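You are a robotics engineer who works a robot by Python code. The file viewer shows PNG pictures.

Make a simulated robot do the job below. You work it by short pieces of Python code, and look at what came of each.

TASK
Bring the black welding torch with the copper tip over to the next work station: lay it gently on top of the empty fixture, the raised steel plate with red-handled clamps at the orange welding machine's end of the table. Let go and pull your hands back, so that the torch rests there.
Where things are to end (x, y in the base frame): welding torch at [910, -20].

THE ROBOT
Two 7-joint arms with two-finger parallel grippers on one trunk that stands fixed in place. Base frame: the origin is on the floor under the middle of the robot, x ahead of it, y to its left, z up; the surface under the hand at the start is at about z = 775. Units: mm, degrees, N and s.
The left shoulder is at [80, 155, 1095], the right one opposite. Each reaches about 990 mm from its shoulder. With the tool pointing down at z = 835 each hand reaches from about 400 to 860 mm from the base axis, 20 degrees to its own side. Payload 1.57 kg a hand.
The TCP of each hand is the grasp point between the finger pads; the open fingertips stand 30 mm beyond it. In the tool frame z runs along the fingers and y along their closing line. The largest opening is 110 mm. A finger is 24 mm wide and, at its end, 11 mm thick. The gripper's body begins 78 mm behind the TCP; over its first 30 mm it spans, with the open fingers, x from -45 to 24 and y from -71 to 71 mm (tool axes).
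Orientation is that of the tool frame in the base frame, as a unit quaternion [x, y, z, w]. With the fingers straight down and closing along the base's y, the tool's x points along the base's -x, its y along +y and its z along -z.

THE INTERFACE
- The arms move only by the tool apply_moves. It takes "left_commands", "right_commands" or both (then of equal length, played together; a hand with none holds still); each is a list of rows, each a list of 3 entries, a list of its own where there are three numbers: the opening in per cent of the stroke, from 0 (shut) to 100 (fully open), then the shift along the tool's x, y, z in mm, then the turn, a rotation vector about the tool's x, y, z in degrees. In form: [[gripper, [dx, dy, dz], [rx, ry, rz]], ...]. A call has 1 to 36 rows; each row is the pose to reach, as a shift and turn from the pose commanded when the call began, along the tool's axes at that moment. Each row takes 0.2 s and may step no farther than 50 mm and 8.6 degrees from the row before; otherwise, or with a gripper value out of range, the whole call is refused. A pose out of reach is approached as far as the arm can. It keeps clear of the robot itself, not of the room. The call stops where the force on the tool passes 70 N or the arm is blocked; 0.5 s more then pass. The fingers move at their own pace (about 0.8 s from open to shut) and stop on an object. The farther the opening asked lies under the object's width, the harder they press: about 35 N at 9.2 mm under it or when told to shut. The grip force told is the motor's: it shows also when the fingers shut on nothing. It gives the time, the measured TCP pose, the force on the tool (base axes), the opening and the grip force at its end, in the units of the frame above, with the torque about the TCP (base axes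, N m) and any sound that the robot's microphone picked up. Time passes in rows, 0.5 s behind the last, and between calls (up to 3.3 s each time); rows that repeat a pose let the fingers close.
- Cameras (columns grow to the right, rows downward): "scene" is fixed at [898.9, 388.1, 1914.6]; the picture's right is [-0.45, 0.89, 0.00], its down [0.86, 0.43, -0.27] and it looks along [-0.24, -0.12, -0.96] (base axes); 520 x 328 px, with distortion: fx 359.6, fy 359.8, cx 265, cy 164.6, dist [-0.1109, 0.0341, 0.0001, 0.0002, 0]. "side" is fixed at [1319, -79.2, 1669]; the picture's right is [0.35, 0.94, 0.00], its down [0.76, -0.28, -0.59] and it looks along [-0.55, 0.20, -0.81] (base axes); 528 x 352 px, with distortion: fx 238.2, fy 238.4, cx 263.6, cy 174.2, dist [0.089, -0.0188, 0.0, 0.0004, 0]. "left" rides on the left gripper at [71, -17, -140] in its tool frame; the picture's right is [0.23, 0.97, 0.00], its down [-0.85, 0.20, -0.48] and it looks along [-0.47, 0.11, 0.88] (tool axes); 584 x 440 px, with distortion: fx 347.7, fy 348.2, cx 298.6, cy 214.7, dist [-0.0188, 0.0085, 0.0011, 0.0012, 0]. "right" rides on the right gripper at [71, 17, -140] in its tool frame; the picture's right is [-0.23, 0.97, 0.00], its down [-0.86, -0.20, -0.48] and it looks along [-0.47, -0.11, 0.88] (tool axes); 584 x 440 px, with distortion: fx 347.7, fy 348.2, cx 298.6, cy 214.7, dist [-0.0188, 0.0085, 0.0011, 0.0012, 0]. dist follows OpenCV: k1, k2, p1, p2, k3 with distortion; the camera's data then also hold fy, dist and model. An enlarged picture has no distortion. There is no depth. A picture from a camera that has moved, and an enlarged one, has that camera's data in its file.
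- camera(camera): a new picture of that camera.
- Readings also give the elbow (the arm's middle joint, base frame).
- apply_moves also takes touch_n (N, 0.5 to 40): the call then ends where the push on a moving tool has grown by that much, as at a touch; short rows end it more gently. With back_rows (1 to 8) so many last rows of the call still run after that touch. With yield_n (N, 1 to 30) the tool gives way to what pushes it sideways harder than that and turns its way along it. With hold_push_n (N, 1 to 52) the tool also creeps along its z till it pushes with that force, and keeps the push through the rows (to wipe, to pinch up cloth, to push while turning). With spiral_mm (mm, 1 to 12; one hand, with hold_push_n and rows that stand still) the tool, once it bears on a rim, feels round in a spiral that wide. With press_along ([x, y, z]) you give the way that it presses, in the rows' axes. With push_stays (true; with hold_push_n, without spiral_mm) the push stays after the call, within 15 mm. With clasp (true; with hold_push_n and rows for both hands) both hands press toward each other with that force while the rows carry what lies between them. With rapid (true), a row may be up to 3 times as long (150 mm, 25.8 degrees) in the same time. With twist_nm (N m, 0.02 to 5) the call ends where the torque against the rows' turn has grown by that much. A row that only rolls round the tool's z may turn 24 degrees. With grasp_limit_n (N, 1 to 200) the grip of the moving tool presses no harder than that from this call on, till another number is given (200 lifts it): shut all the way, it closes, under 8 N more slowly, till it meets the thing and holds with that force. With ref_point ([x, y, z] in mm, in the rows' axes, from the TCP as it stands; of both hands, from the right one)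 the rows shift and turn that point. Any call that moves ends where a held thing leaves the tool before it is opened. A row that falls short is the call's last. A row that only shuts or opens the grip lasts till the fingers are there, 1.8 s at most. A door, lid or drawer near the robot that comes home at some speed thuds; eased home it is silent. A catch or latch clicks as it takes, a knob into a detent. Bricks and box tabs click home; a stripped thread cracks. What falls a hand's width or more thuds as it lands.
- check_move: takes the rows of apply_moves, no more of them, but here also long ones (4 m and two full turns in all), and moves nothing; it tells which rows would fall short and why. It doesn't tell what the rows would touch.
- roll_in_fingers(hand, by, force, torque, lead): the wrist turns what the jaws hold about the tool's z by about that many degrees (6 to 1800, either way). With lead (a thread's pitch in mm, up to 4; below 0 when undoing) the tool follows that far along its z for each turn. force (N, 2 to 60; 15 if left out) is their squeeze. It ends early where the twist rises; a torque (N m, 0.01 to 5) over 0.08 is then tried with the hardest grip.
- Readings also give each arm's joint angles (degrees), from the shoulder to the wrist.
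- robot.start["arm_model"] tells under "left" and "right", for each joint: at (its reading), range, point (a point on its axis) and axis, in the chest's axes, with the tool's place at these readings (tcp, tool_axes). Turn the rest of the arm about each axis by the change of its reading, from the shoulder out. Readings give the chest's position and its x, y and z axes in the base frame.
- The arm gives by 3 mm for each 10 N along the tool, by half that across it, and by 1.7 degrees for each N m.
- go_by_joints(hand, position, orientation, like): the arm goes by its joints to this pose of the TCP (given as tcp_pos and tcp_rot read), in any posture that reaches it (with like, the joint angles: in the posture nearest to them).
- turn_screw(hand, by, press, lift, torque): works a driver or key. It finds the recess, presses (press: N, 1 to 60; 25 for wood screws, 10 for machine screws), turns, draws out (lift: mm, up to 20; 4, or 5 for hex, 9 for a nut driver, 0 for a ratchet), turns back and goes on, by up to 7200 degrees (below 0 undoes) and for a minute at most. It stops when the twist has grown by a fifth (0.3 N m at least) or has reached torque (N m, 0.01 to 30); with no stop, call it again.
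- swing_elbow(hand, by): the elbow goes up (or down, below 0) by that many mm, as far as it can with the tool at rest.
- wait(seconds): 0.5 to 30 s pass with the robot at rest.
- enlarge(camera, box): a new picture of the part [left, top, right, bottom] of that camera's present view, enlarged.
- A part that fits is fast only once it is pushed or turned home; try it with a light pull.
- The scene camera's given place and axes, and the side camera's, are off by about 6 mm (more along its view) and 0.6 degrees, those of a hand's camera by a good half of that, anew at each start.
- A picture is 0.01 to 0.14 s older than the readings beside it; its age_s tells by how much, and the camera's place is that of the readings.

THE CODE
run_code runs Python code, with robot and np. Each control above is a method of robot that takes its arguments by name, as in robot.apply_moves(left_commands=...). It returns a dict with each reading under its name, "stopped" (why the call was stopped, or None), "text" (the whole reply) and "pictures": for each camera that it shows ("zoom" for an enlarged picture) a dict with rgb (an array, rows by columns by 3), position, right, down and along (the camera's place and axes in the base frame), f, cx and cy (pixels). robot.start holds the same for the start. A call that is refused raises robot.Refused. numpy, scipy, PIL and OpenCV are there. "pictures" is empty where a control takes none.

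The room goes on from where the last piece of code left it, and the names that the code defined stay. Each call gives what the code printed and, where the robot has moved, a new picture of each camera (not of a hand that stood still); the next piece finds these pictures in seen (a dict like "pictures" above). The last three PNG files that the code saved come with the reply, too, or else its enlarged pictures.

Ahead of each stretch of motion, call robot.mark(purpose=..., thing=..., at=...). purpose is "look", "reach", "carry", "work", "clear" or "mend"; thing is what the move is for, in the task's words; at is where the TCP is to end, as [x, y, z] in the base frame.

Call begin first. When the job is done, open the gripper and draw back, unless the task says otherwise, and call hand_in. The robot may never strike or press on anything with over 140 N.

Request:
begin()

```text
The code runs in /workdir/runs/start0.
time: 0.0
left_tcp_pos: [150.4, 593.5, 1051.4]
left_tcp_rot: [0.0, 1.0, -0.001, -0.001]
left_force: [0.2, -0.1, 0.6]
left_torque: [-0.02, 0.01, 0.0]
left_opening: 109.7
left_grasp_force: 0.1
left_joint angles: [75.9, 5.6, -4.9, 110.6, -1.1, 54.8, -80.1]
left_elbow: [95.7, 290.4, 1463.8]
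right_tcp_pos: [544.5, -32.7, 1061.5]
right_tcp_rot: [0.0, 1.0, -0.001, 0.0]
right_force: [-0.2, 0.4, -0.4]
right_torque: [-0.03, -0.05, 0.0]
right_opening: 110.0
right_grasp_force: 0.0
right_joint angles: [-19.5, 21.0, -1.7, 103.1, -9.5, 59.0, 23.1]
right_elbow: [245.6, -153.2, 1452.5]
chest position: [83.1, 0.6, 1095.1]
chest axes: [[1.0, 0.0, -0.0022], [0.0, 1.0, -0.0011], [0.0022, 0.0011, 1.0]]
at 0 s; pictures: scene, right, left, side
```

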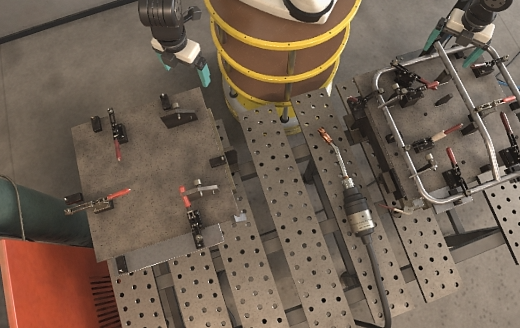

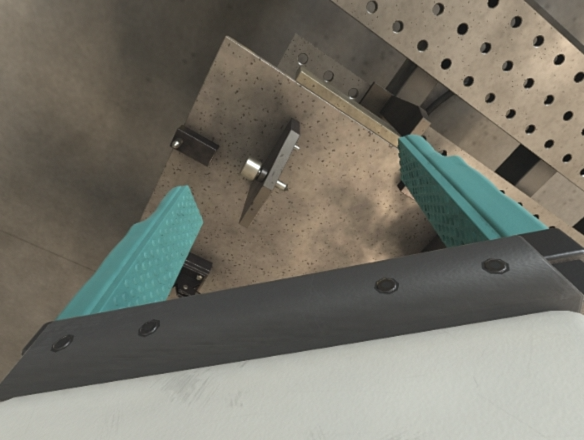

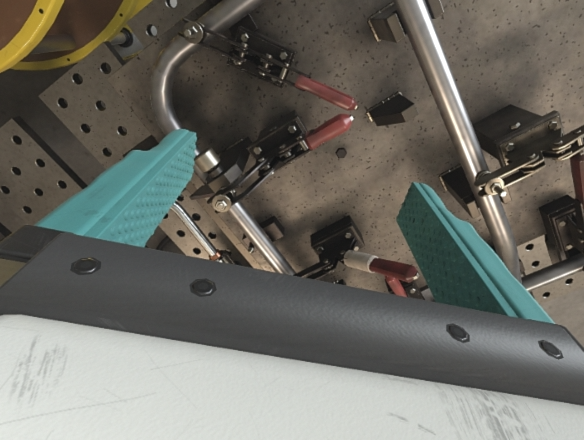

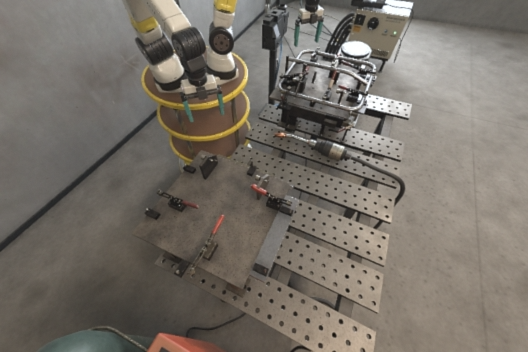

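```python
from PIL import Image
import cv2
print(robot.start.keys())
print(robot.start['arm_model'])
def save(p,name):
    Image.fromarray(np.asarray(p['rgb']).astype(np.uint8)).save(name)
z1=robot.enlarge(camera='scene',box=[290,110,420,270])['pictures']['zoom']
z2=robot.enlarge(camera='side',box=[260,110,420,220])['pictures']['zoom']
z3=robot.enlarge(camera='scene',box=[50,70,270,290])['pictures']['zoom']
save(z1,'z1.png');save(z2,'z2.png');save(z3,'z3.png')
for z in (z1,z2,z3): print({k:(v if k!='rgb' else v.shape) for k,v in z.items()})
print({k:(v if k!='rgb' else v.shape) for k,v in robot.start['pictures']['scene'].items()})
```

```text
dict_keys(['stopped', 'text', 'time', 'left_tcp_pos', 'left_tcp_rot', 'left_force', 'left_torque', 'left_opening', 'left_grasp_force', 'left_joint angles', 'left_elbow', 'right_tcp_pos', 'right_tcp_rot', 'right_force', 'right_torque', 'right_opening', 'right_grasp_force', 'right_joint angles', 'right_elbow', 'chest position', 'chest axes', 'pictures', 'arm_model'])
{'left': {'at': [75.85, 5.57, -4.92, 110.64, -1.14, 54.76, -80.12], 'range': [[-129.0, 129.0], [-84.0, 118.0], [-147.0, 147.0], [2.0, 147.0], [-164.0, 164.0], [-115.0, 115.0], [-172.0, 172.0]], 'point': [[-2.1, 130.1, -147.6], [-2.4, 153.8, 0.5], [0.1, 183.3, 114.4], [12.2, 288.8, 370.4], [30.9, 400.4, 337.9], [64.5, 590.9, 201.7], [64.7, 590.9, 131.7]], 'axis': [[-0.0022, 0.1582, 0.9874], [-0.9696, 0.2414, -0.0408], [-0.0216, -0.2504, -0.9679], [-0.9869, 0.1601, -0.0194], [-0.142, -0.8053, 0.5757], [-0.9852, 0.1714, -0.0032], [-0.0034, -0.0011, 1.0]], 'slides': [False, False, False, False, False, False, False], 'tcp': [65.3, 591.1, -41.3], 'tool_axes': [[-1.0, -0.0001, -0.0034], [-0.0001, 1.0, 0.0011], [0.0034, 0.0011, -1.0]]}, 'right': {'at': [-19.54, 21.02, -1.66, 103.07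, -9.51, 59.05, 23.1], 'range': [[-129.0, 129.0], [-84.0, 118.0], [-147.0, 147.0], [2.0, 147.0], [-164.0, 164.0], [-115.0, 115.0], [-172.0, 172.0]], 'point': [[-2.1, -132.1, -147.9], [-2.4, -156.2, 0.1], [37.1, -159.9, 110.9], [163.6, -155.4, 357.5], [271.9, -116.1, 333.3], [458.9, -36.4, 212.5], [459.2, -36.3, 142.5]], 'axis': [[0.0022, 0.1604, -0.987], [-0.3349, 0.9302, 0.1504], [0.3358, -0.0313, 0.9414], [-0.3093, 0.9404, 0.1416], [0.7907, 0.337, -0.511], [-0.3923, 0.9198, -0.0004], [0.0037, 0.0012, -1.0]], 'slides': [False, False, False, False, False, False, False], 'tcp': [459.8, -36.1, -30.5], 'tool_axes': [[-1.0, 0.0, -0.0037], [0.0, 1.0, 0.0012], [0.0037, 0.0012, -1.0]]}}
{'position': array([ 898.9,  388.1, 1914.6]), 'right': array([-0.4475,  0.8943,  0.    ]), 'down': array([ 0.8618,  0.4312, -0.2672]), 'along': array([-0.239 , -0.1196, -0.9636]), 'f': 716.6, 'cx': 76.0, 'cy': 111.1, 'age_s': 0.016, 'rgb': (327, 520, 3)}
{'position': array([1319. ,  -79.2, 1669. ]), 'right': array([0.3457, 0.9383, 0.    ]), 'down': array([ 0.76  , -0.28  , -0.5865]), 'along': array([-0.5503,  0.2027, -0.81  ]), 'f': 771.3, 'cx': 24.8, 'cy': 206.4, 'age_s': 0.015, 'rgb': (354, 528, 3)}
{'position': array([ 898.9,  388.1, 1914.6]), 'right': array([-0.4475,  0.8943,  0.    ]), 'down': array([ 0.8618,  0.4312, -0.2672]), 'along': array([-0.239 , -0.1196, -0.9636]), 'f': 510.1, 'cx': 407.9, 'cy': 140.3, 'age_s': 0.016, 'rgb': (327, 520, 3)}
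{'position': array([ 898.9,  388.1, 1914.6]), 'right': array([-0.4475,  0.8943,  0.    ]), 'down': array([ 0.8618,  0.4312, -0.2672]), 'along': array([-0.239 , -0.1196, -0.9636]), 'f': 359.6, 'cx': 265.0, 'cy': 164.6, 'fy': 359.8, 'dist': array([-1.109e-01,  3.410e-02,  1.000e-04,  2.000e-04,  0.000e+00]), 'model': 'radial', 'age_s': 0.016, 'rgb': (328, 520, 3)}
at 0 s; pictures: z1.png, z2.png, z3.png
```

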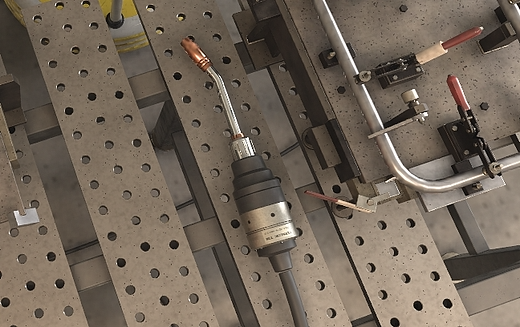

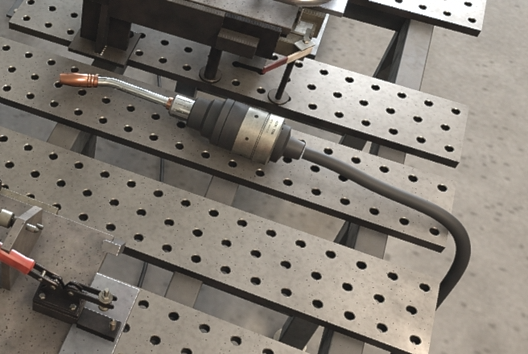

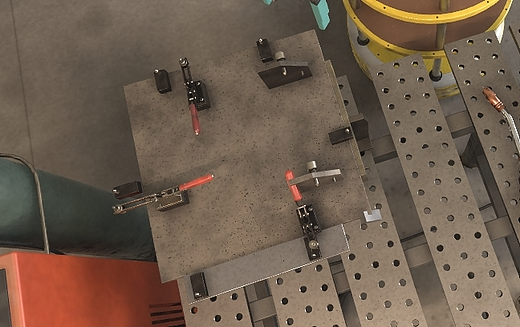

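```python
def zoom(cam,box,name,scale=2):
    z=robot.enlarge(camera=cam,box=box)['pictures']['zoom']
    im=Image.fromarray(np.asarray(z['rgb']).astype(np.uint8))
    im=im.resize((im.width*scale,im.height*scale),Image.LANCZOS); im.save(name)
    z['scale']=scale
    return z
za=zoom('side',[130,140,330,300],'z1.png')
zb=zoom('side',[170,110,450,352],'z2.png')
zc=zoom('scene',[0,0,520,328],'z3.png')
for z in (za,zb,zc): print({k:(v if k!='rgb' else v.shape) for k,v in z.items()})
```

```text
{'position': array([1319. ,  -79.2, 1669. ]), 'right': array([0.3457, 0.9383, 0.    ]), 'down': array([ 0.76  , -0.28  , -0.5865]), 'along': array([-0.5503,  0.2027, -0.81  ]), 'f': 537.8, 'cx': 336.7, 'cy': 76.8, 'age_s': 0.015, 'rgb': (354, 528, 3), 'scale': 2}
{'position': array([1319. ,  -79.2, 1669. ]), 'right': array([0.3457, 0.9383, 0.    ]), 'down': array([ 0.76  , -0.28  , -0.5865]), 'along': array([-0.5503,  0.2027, -0.81  ]), 'f': 360.7, 'cx': 198.9, 'cy': 96.1, 'age_s': 0.015, 'rgb': (354, 528, 3), 'scale': 2}
{'position': array([ 898.9,  388.1, 1914.6]), 'right': array([-0.4475,  0.8943,  0.    ]), 'down': array([ 0.8618,  0.4312, -0.2672]), 'along': array([-0.239 , -0.1196, -0.9636]), 'f': 333.6, 'cx': 265.4, 'cy': 164.2, 'age_s': 0.016, 'rgb': (327, 520, 3), 'scale': 2}
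at 0 s; pictures: z1.png, z2.png, z3.png
```

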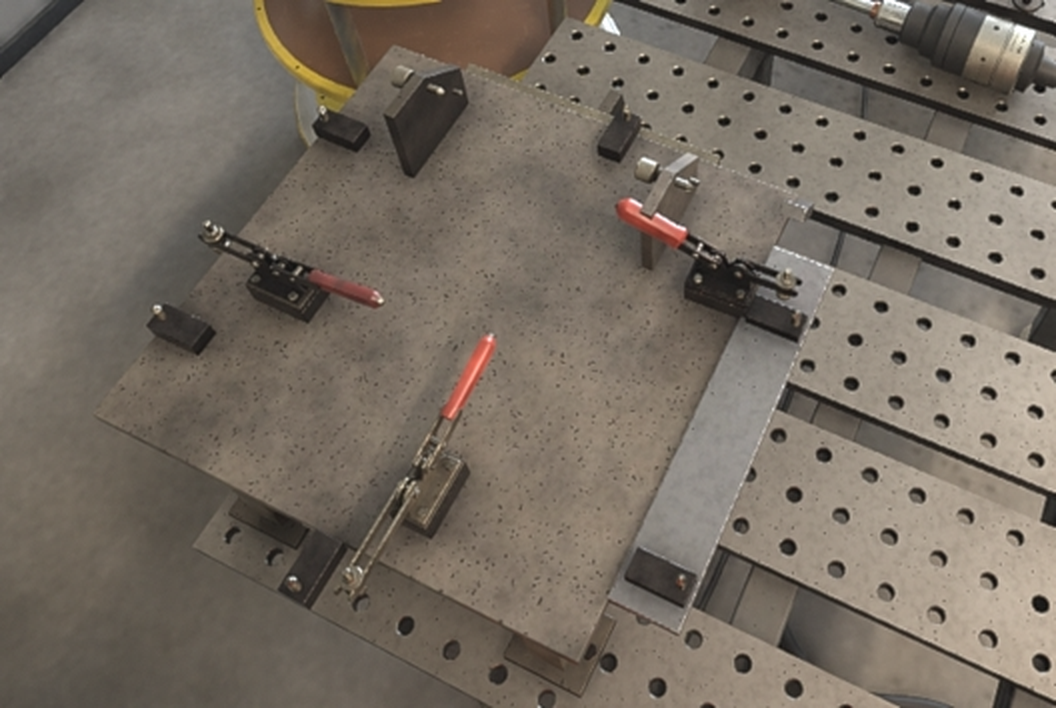

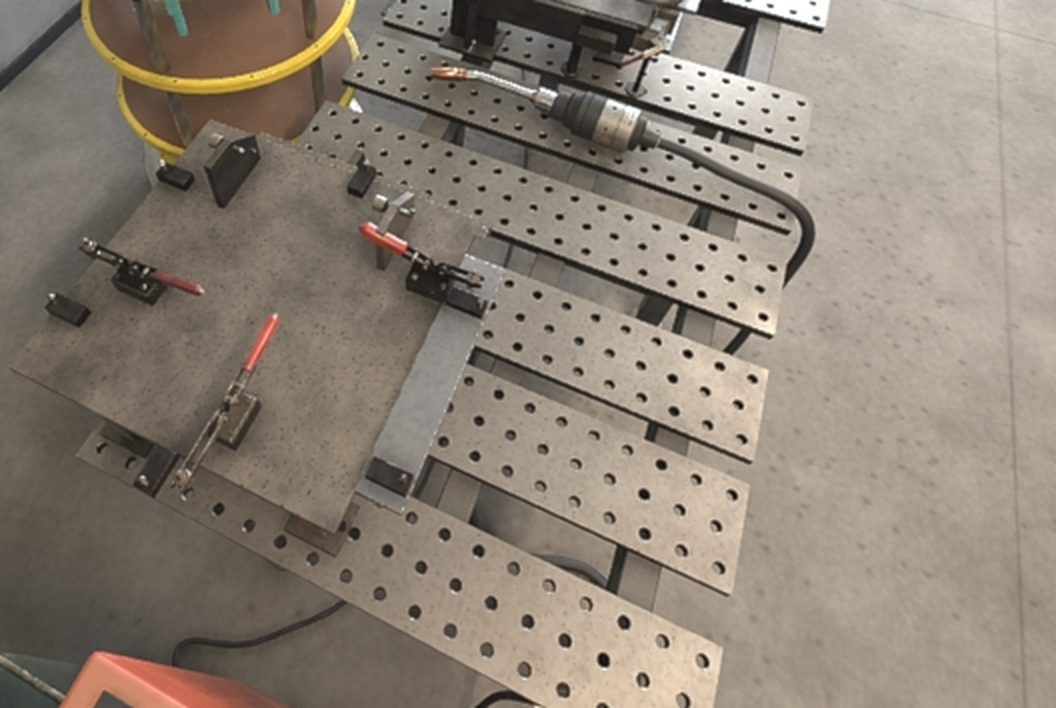

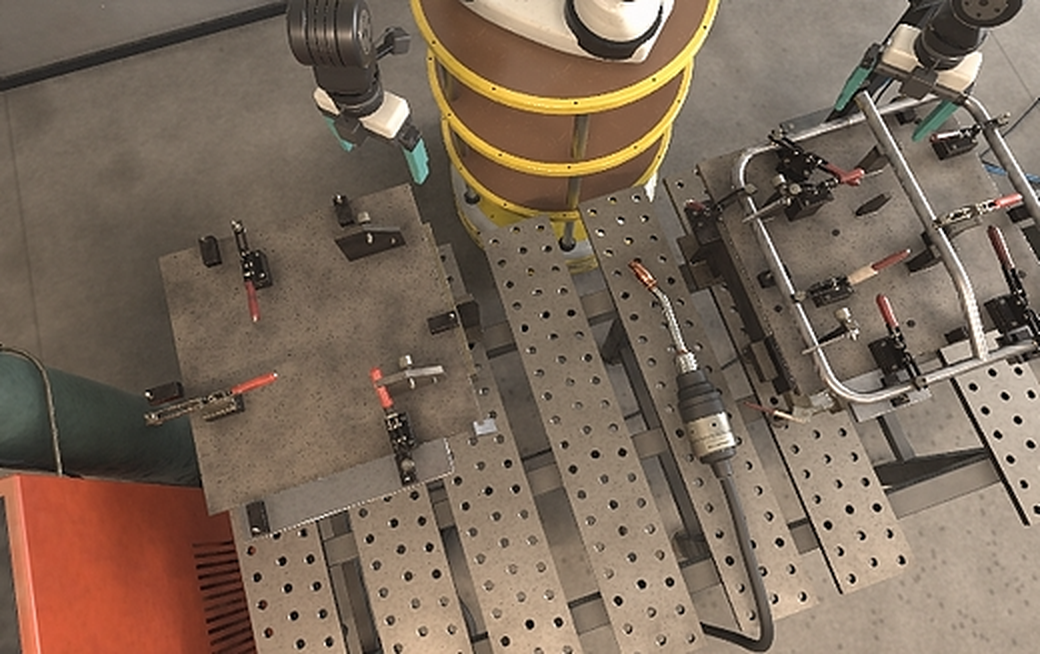

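```python
def ray(p,u,v):
    s=p.get('scale',1)
    u=(u+0.5)/s-0.5; v=(v+0.5)/s-0.5
    if 'dist' in p:
        K=np.array([[p['f'],0,p['cx']],[0,p['fy'],p['cy']],[0,0,1]])
        x,y=cv2.undistortPoints(np.array([[[u,v]]],float),K,np.array(p['dist']))[0,0]
    else:
        x=(u-p['cx'])/p['f'];y=(v-p['cy'])/p['f']
    d=x*np.array(p['right'])+y*np.array(p['down'])+np.array(p['along'])
    return np.array(p['position'],float),d/np.linalg.norm(d)
def onz(p,u,v,z):
    o,d=ray(p,u,v); return o+d*(z-o[2])/d[2]
def tri(*obs):
    A=np.zeros((3,3));b=np.zeros(3);R=[]
    for p,u,v in obs:
        o,d=ray(p,u,v);M=np.eye(3)-np.outer(d,d);A+=M;b+=M@o;R.append((o,M))
    x=np.linalg.solve(A,b)
    return x.round(1),[round(float(np.linalg.norm(M@(x-o))),1) for o,M in R]
def proj(p,X):
    X=np.atleast_2d(np.array(X,float))-np.array(p['position'])
    c=np.stack([X@p['right'],X@p['down'],X@p['along']],1)
    if 'dist' in p:
        K=np.array([[p['f'],0,p['cx']],[0,p['fy'],p['cy']],[0,0,1]])
        uv=cv2.projectPoints(c,np.zeros(3),np.zeros(3),K,np.array(p['dist']))[0][:,0]
    else:
        uv=np.stack([c[:,0]/c[:,2]*p['f']+p['cx'],c[:,1]/c[:,2]*p['f']+p['cy']],1)
    s=p.get('scale',1)
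    return (uv+0.5)*s-0.5
t1=zoom('scene',[305,120,395,250],'z1.png',3)
t2=zoom('side',[272,118,362,178],'z2.png',3)
t3=zoom('side',[330,130,450,260],'z3.png',2)
```

```text
at 0 s; pictures: z1.png, z2.png, z3.png
```

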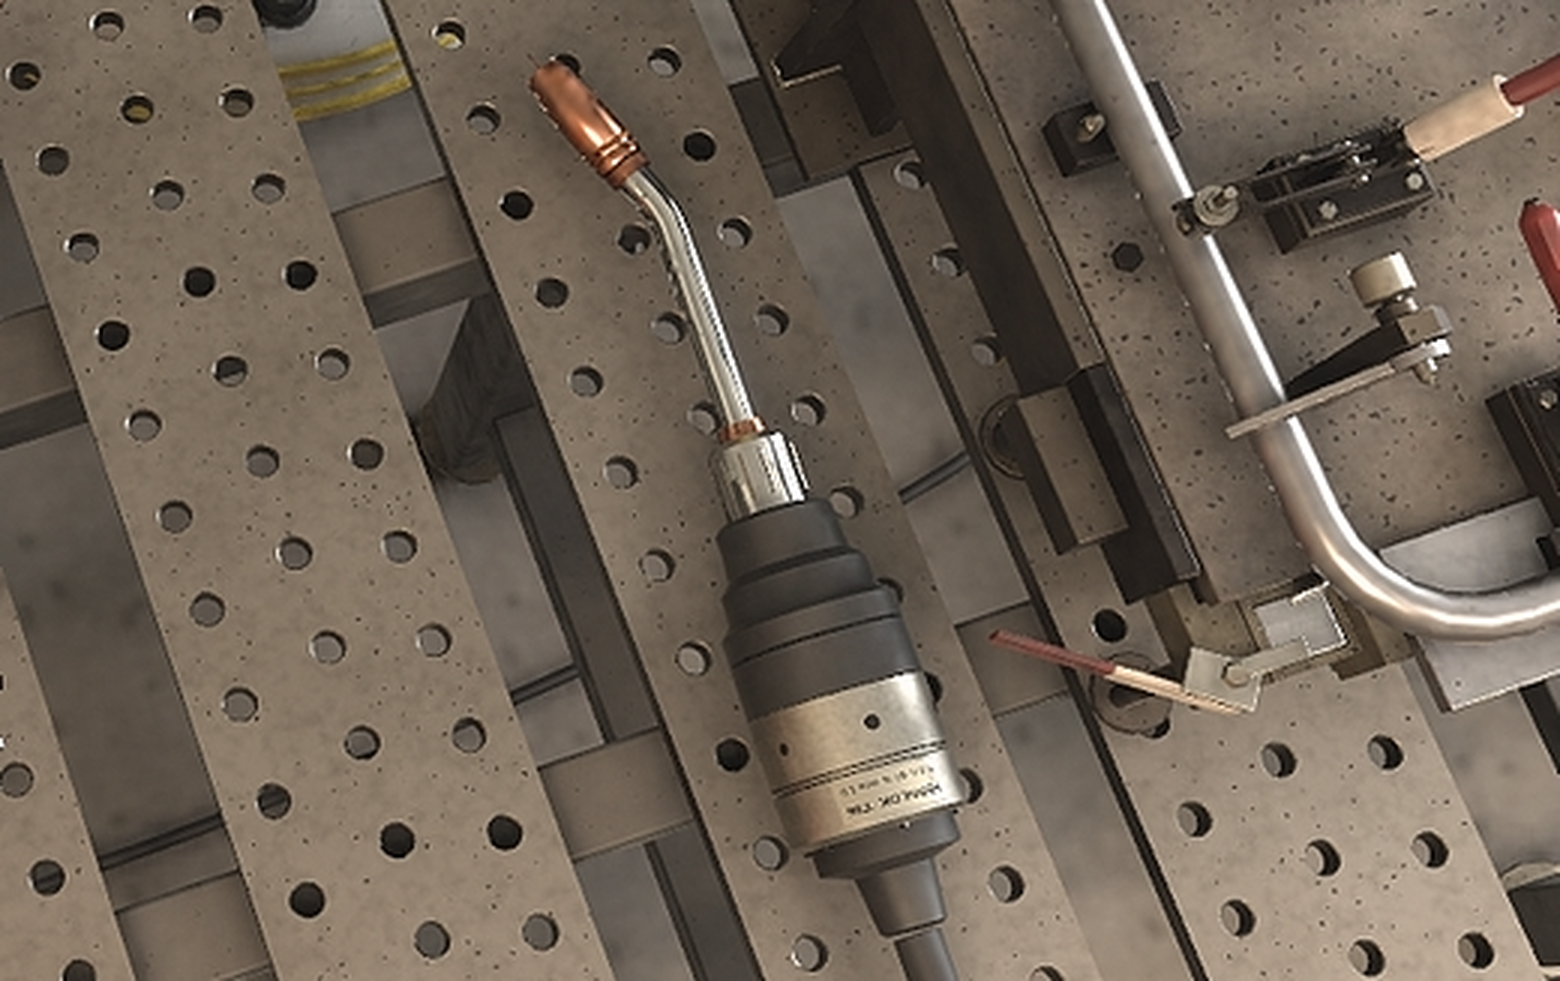

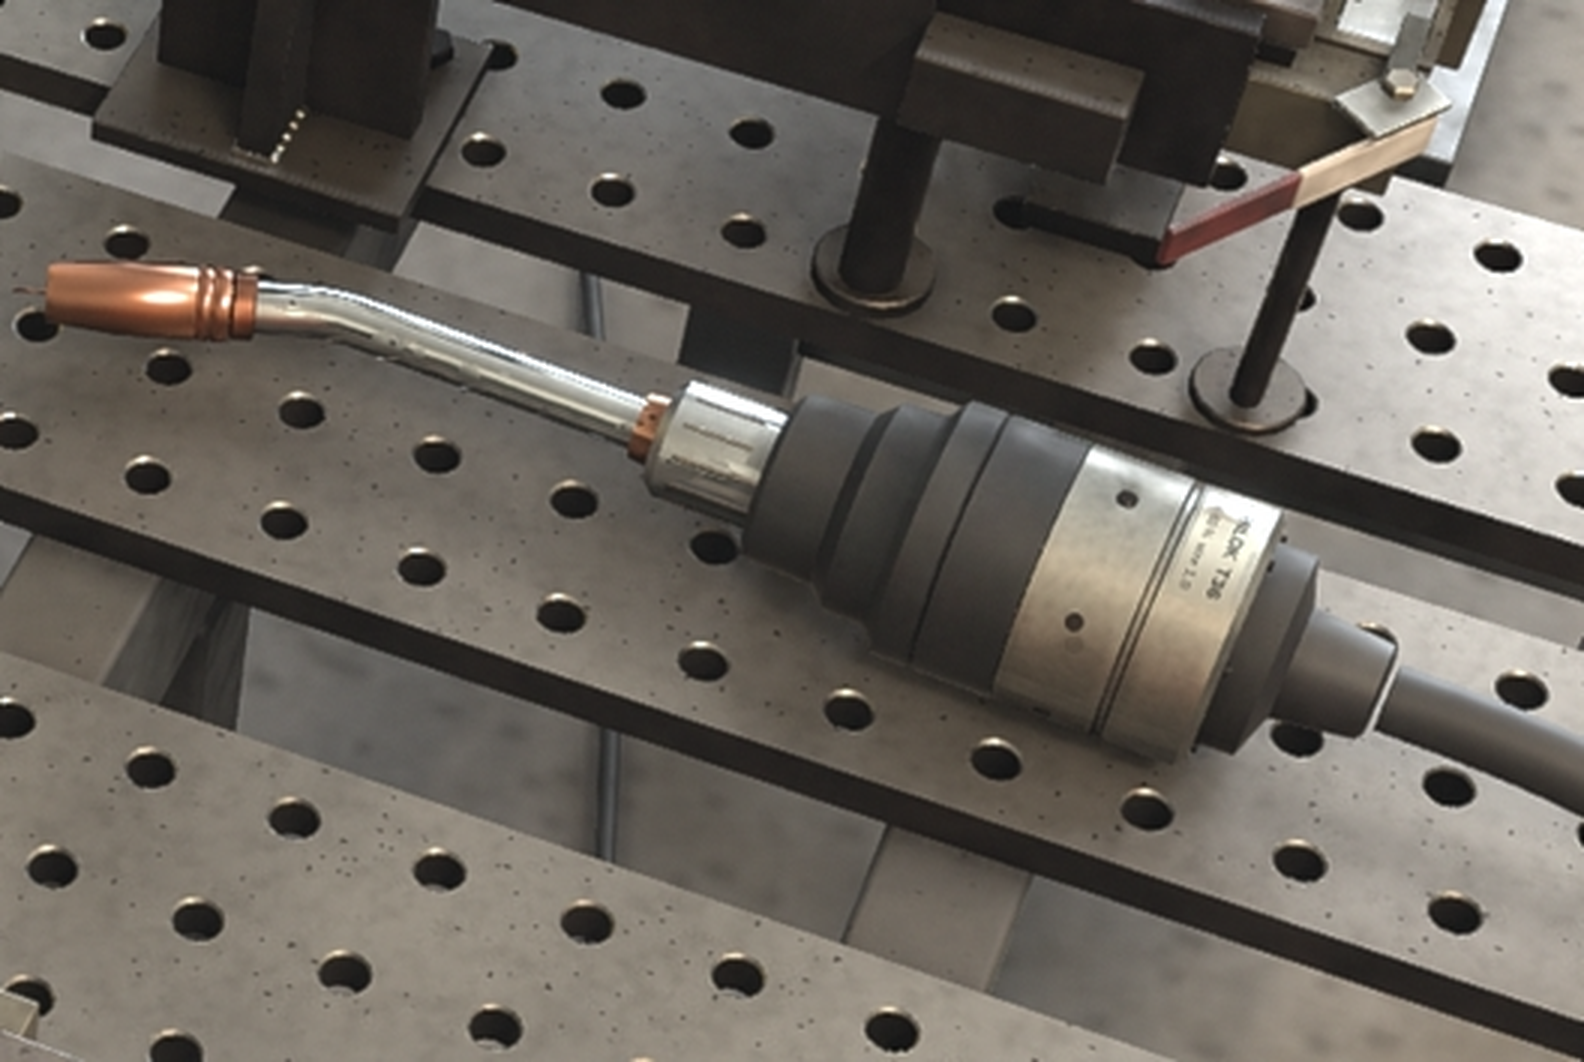

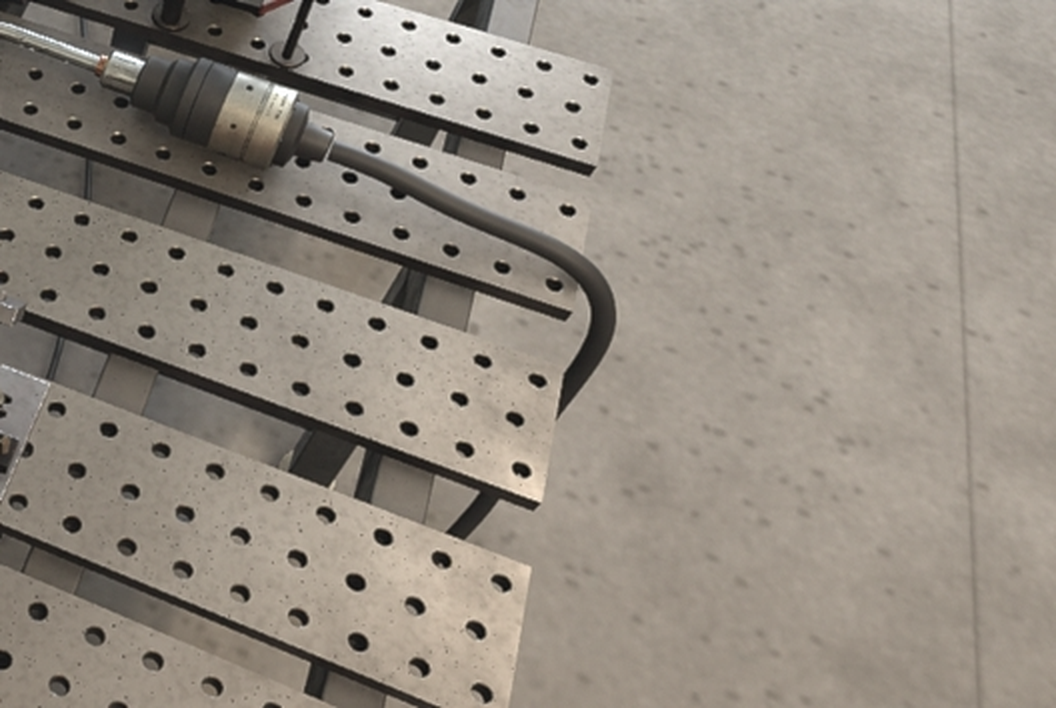

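```python
print('tip',tri((t1,547,70),(t2,48,293)))
print('nozzle back',tri((t1,628,172),(t2,250,305)))
print('copper nut',tri((t1,742,432),(t2,648,428)))
print('black front',tri((t1,774,520),(t2,775,470)))
print('screw1',tri((t1,872,722),(t2,1127,497)))
print('screw2',tri((t1,783,750),(t2,1074,622)))
print('cable start',tri((t1,918,928),(t2,1388,695)))
print('red handle tip',tri((t1,992,636),(t2,1166,245)))
print('foot',tri((t1,1131,692),(t2,1247,390)))
f1=zoom('scene',[60,80,260,285],'z1.png',3)
f2=zoom('side',[130,145,305,295],'z2.png',3)
```

```text
tip (array([355.6, 349.6, 626.1]), [3.1, 3.1])
nozzle back (array([390.6, 409.4, 632.6]), [2.8, 2.8])
copper nut (array([487.7, 514. , 629.4]), [4.0, 4.0])
black front (array([521.4, 544.7, 631. ]), [4.9, 4.9])
screw1 (array([602.1, 618.1, 673.4]), [3.9, 3.9])
screw2 (array([628.2, 589.6, 652.7]), [3.9, 3.9])
cable start (array([672.3, 683.7, 628.1]), [2.9, 2.9])
red handle tip (array([557.9, 639.9, 735.5]), [3.5, 3.5])
foot (array([510.1, 743.7, 587.4]), [4.1, 4.1])
at 0 s; pictures: z1.png, z2.png
```

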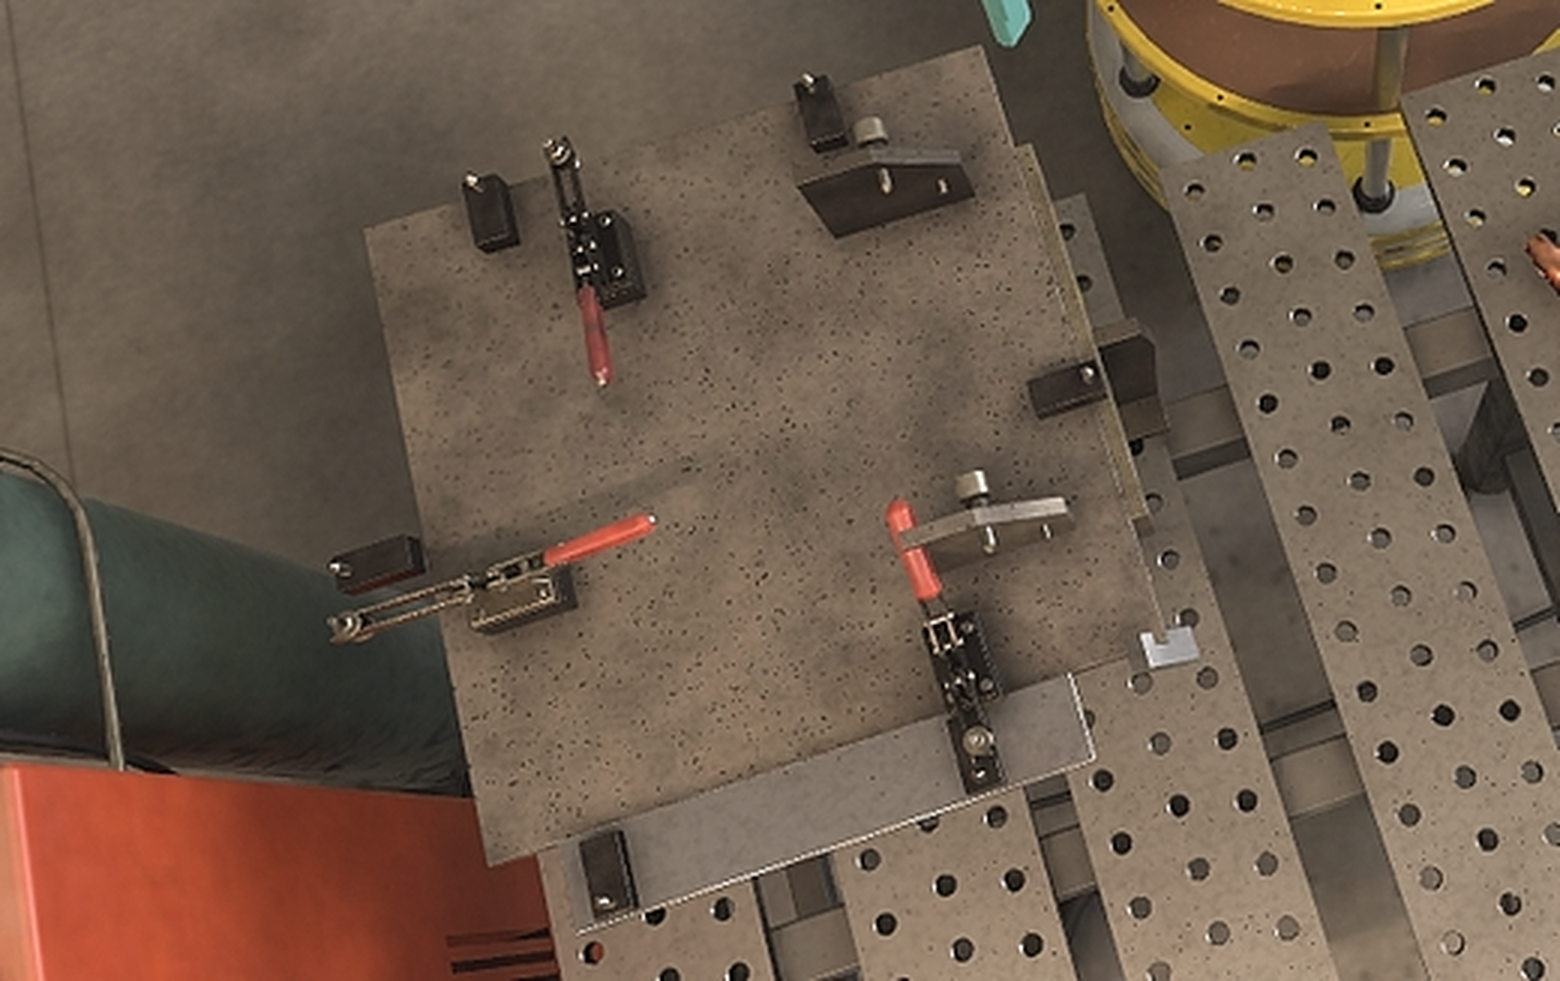

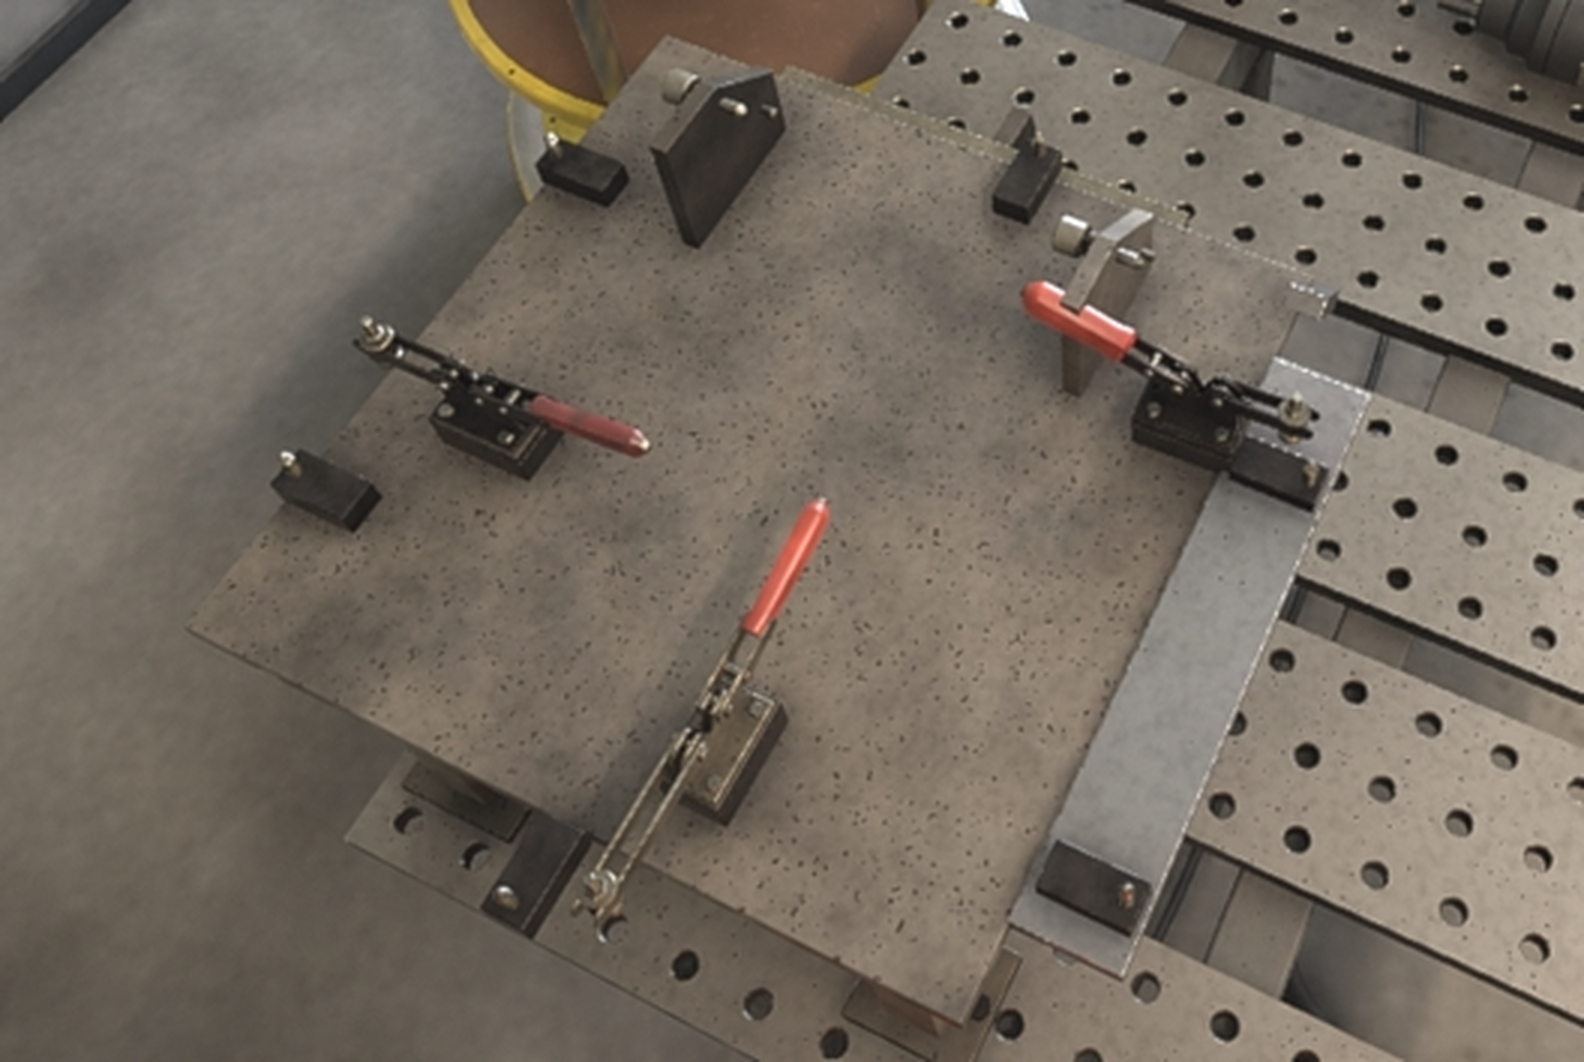

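```python
P={
'c1':((980,46),(668,36)),
'c2':((364,230),(188,628)),
'c3':((489,866),(961,1022)),
'clampA tip':((602,380),(645,446)),
'clampA hstart':((587,290),(536,406)),
'clampA spindle':((553,146),(367,322)),
'clampB tip':((653,520),(822,502)),
'clampB hstart':((550,556),(755,628)),
'clampB spindle':((337,625),(596,884)),
'clampC tip':((896,502),(1025,291)),
'clampC hstart':((930,597),(1128,346)),
'clampC spindle':((977,740),(1296,400)),
'strip c1':((1071,674),(1277,358)),
'strip c2':((1095,758),(1371,394)),
'strip c3':((579,932),(1126,973)),
'pin blockD':((604,902),(1128,890)),
'pin blockE':((471,177),(286,456)),
'pin blockF':((808,78),(551,139)),
'pin blockG':((1088,372),(1039,137)),
'br1 bottom':((836,237),(696,247)),
'br1 top':((797,185),(655,150)),
'br2 top':((901,545),(1075,312)),
'br2 knob':((972,485),(1070,234)),
'br2 topfar':((1064,498),(1137,211)),
}
W={}
for k,(a,b) in P.items():
    W[k],e=tri((f1,*a),(f2,*b)); print(k,W[k],e)
sc=robot.camera(camera='scene')['pictures']['scene']; sd=robot.camera(camera='side')['pictures']['side']
def ortho(p,z,x0,x1,y0,y1,res=1.0,grid=100):
    # image: up = +x, left = +y
    xs=np.arange(x1,x0,-res); ys=np.arange(y1,y0,-res)
    X,Y=np.meshgrid(xs,ys,indexing='ij')
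    q=dict(p);q['scale']=1
    uv=proj(q,np.stack([X.ravel(),Y.ravel(),np.full(X.size,z)],1)).astype(np.float32).reshape(*X.shape,2)
    im=cv2.remap(np.asarray(p['rgb']).astype(np.uint8),uv[...,0],uv[...,1],cv2.INTER_CUBIC)
    im=np.ascontiguousarray(im)
    for x in np.arange(np.ceil(x0/grid)*grid,x1,grid):
        r=int((x1-x)/res); cv2.line(im,(0,r),(im.shape[1],r),(0,255,255),1); cv2.putText(im,'x%d'%x,(2,r-2),0,0.45,(255,255,0),1)
    for y in np.arange(np.ceil(y0/grid)*grid,y1,grid):
        c=int((y1-y)/res); cv2.line(im,(c,0),(c,im.shape[0]),(0,255,255),1); cv2.putText(im,'y%d'%y,(c+2,12),0,0.45,(255,255,0),1)
    return im
im=ortho(f1,775,450,1250,-400,400,0.8); cv2.circle(im,(int(420/.8),int(340/.8)),6,(255,0,255),2); Image.fromarray(im).save('z1.png')
im=ortho(f2,775,450,1250,-400,400,0.8); cv2.circle(im,(int(420/.8),int(340/.8)),6,(255,0,255),2); Image.fromarray(im).save('z2.png')
Image.fromarray(ortho(sd,587,100,1700,-400,1200,1.5)).save('z3.png')
```

```text
c1 [462.9 -92.5 770.5] [2.3, 2.3]
c2 [ 799.5 -427.   770.4] [1.9, 1.9]
c3 [1136.9  -88.   771.6] [2.9, 2.9]
clampA tip [ 824.3 -162.3  852.8] [1.3, 1.3]
clampA hstart [ 773.  -213.9  841.1] [2.3, 2.3]
clampA spindle [ 693.6 -291.1  849.8] [4.2, 4.2]
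clampB tip [889.4 -81.3 852.2] [2.5, 2.5]
clampB hstart [ 940.7 -131.3  844.7] [1.4, 1.4]
clampB spindle [1039.5 -226.7  851.2] [2.1, 2.1]
clampC tip [808.2  58.1 862.4] [2.8, 2.8]
clampC hstart [851.3 103.9 843.7] [3.1, 3.1]
clampC spindle [917.2 177.2 847.2] [3.3, 3.3]
strip c1 [851.5 199.6 776.5] [2.7, 2.7]
strip c2 [893.9 241.5 777.7] [2.4, 2.4]
strip c3 [1144.4   -7.5  779.4] [1.7, 1.7]
pin blockD [1115.5    5.   805.1] [2.6, 2.6]
pin blockE [ 733.6 -356.2  806.3] [2.2, 2.2]
pin blockF [ 555.2 -179.9  803.1] [2.3, 2.3]
pin blockG [662.  113.6 803.4] [2.7, 2.7]
br1 bottom [ 646.8 -111.4  771.2] [3.0, 3.0]
br1 top [ 646.3 -113.9  870. ] [5.2, 5.2]
br2 top [832.5  77.9 867. ] [1.4, 1.4]
br2 knob [775.7  95.6 856.4] [2.4, 2.4]
br2 topfar [751.8 146.5 823.5] [2.6, 2.6]
at 0 s; pictures: z1.png, z2.png, z3.png
```

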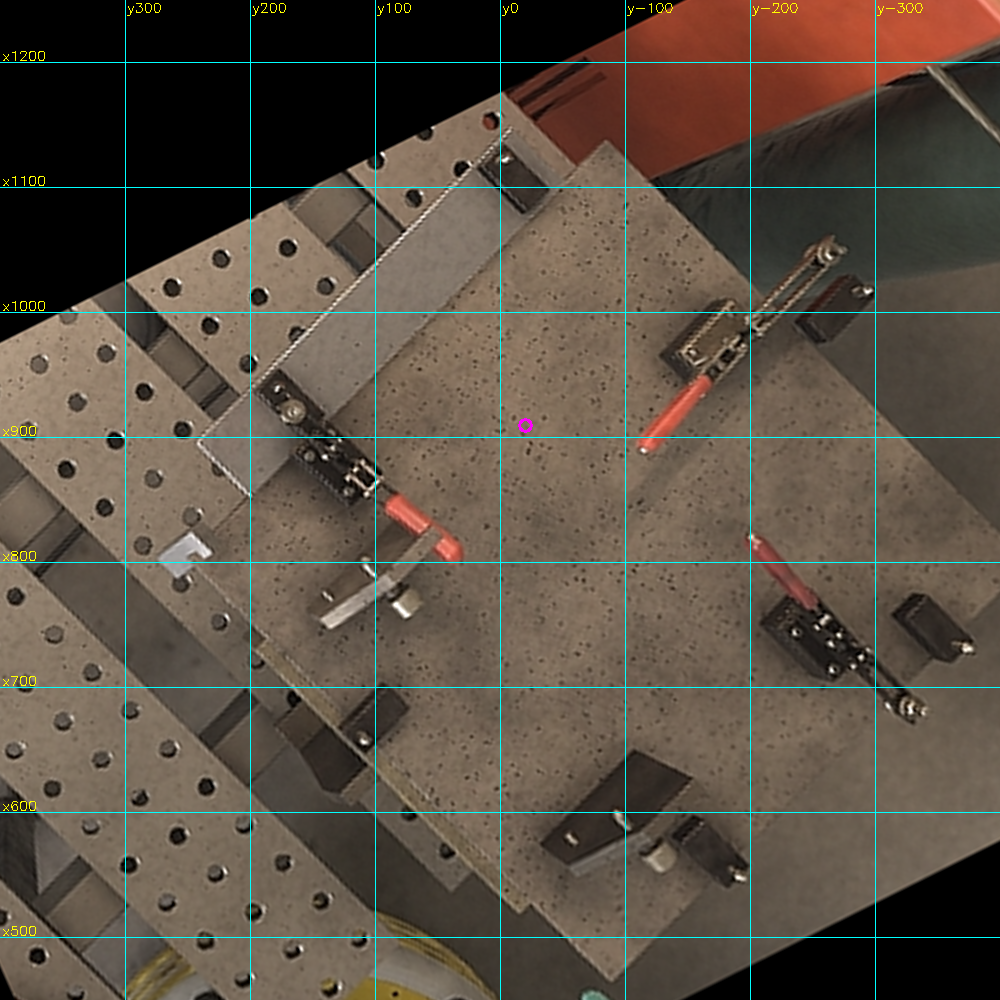

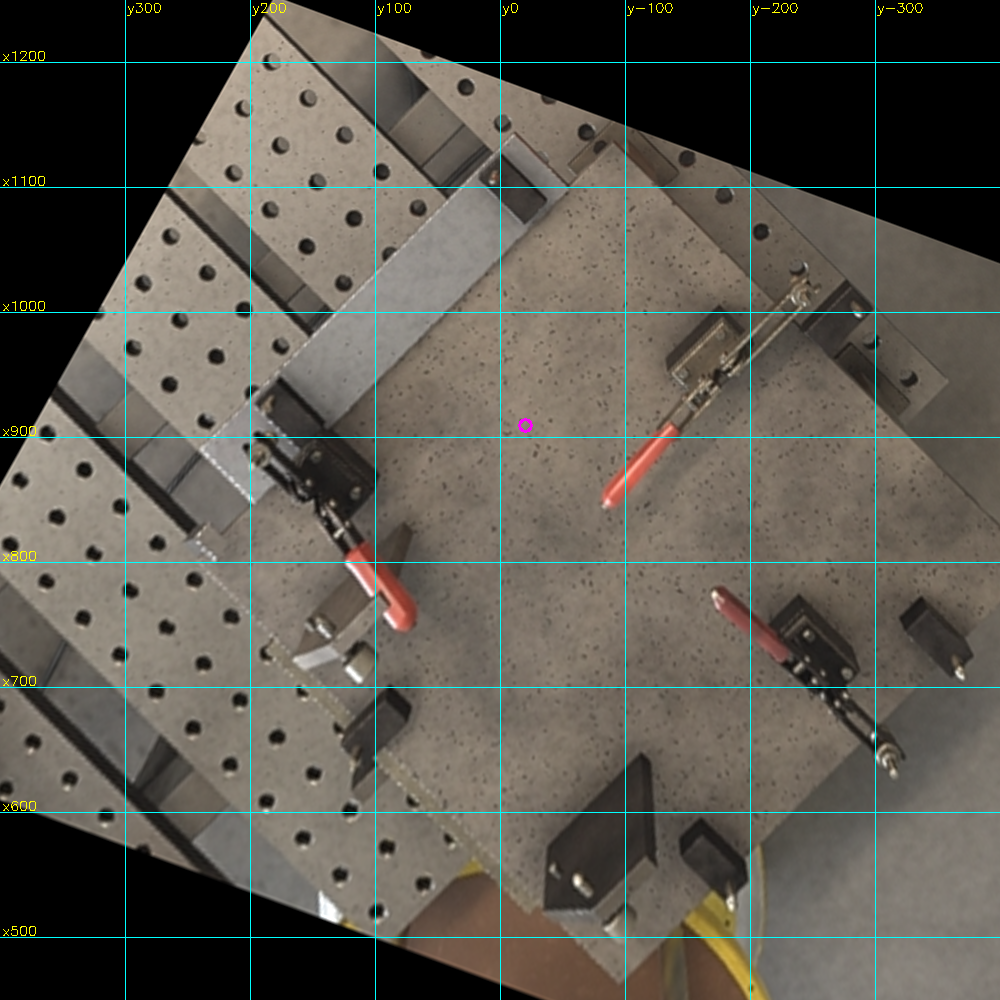

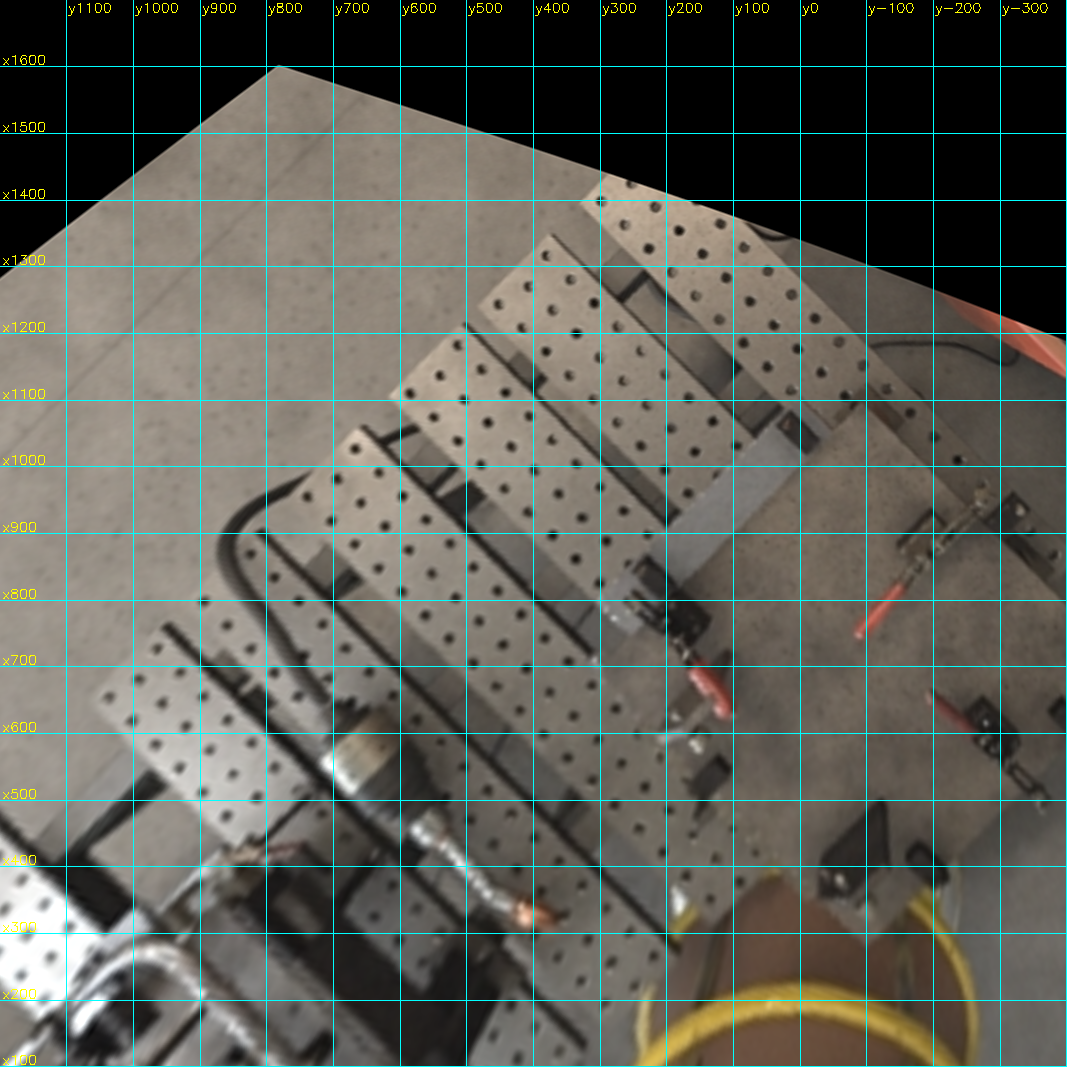

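```python
a=zoom('side',[290,190,430,352],'z1.png',3)
b=zoom('scene',[220,230,480,328],'z2.png',3)
c=zoom('side',[130,260,390,352],'z3.png',3)
```

```text
at 0 s; pictures: z1.png, z2.png, z3.png
```

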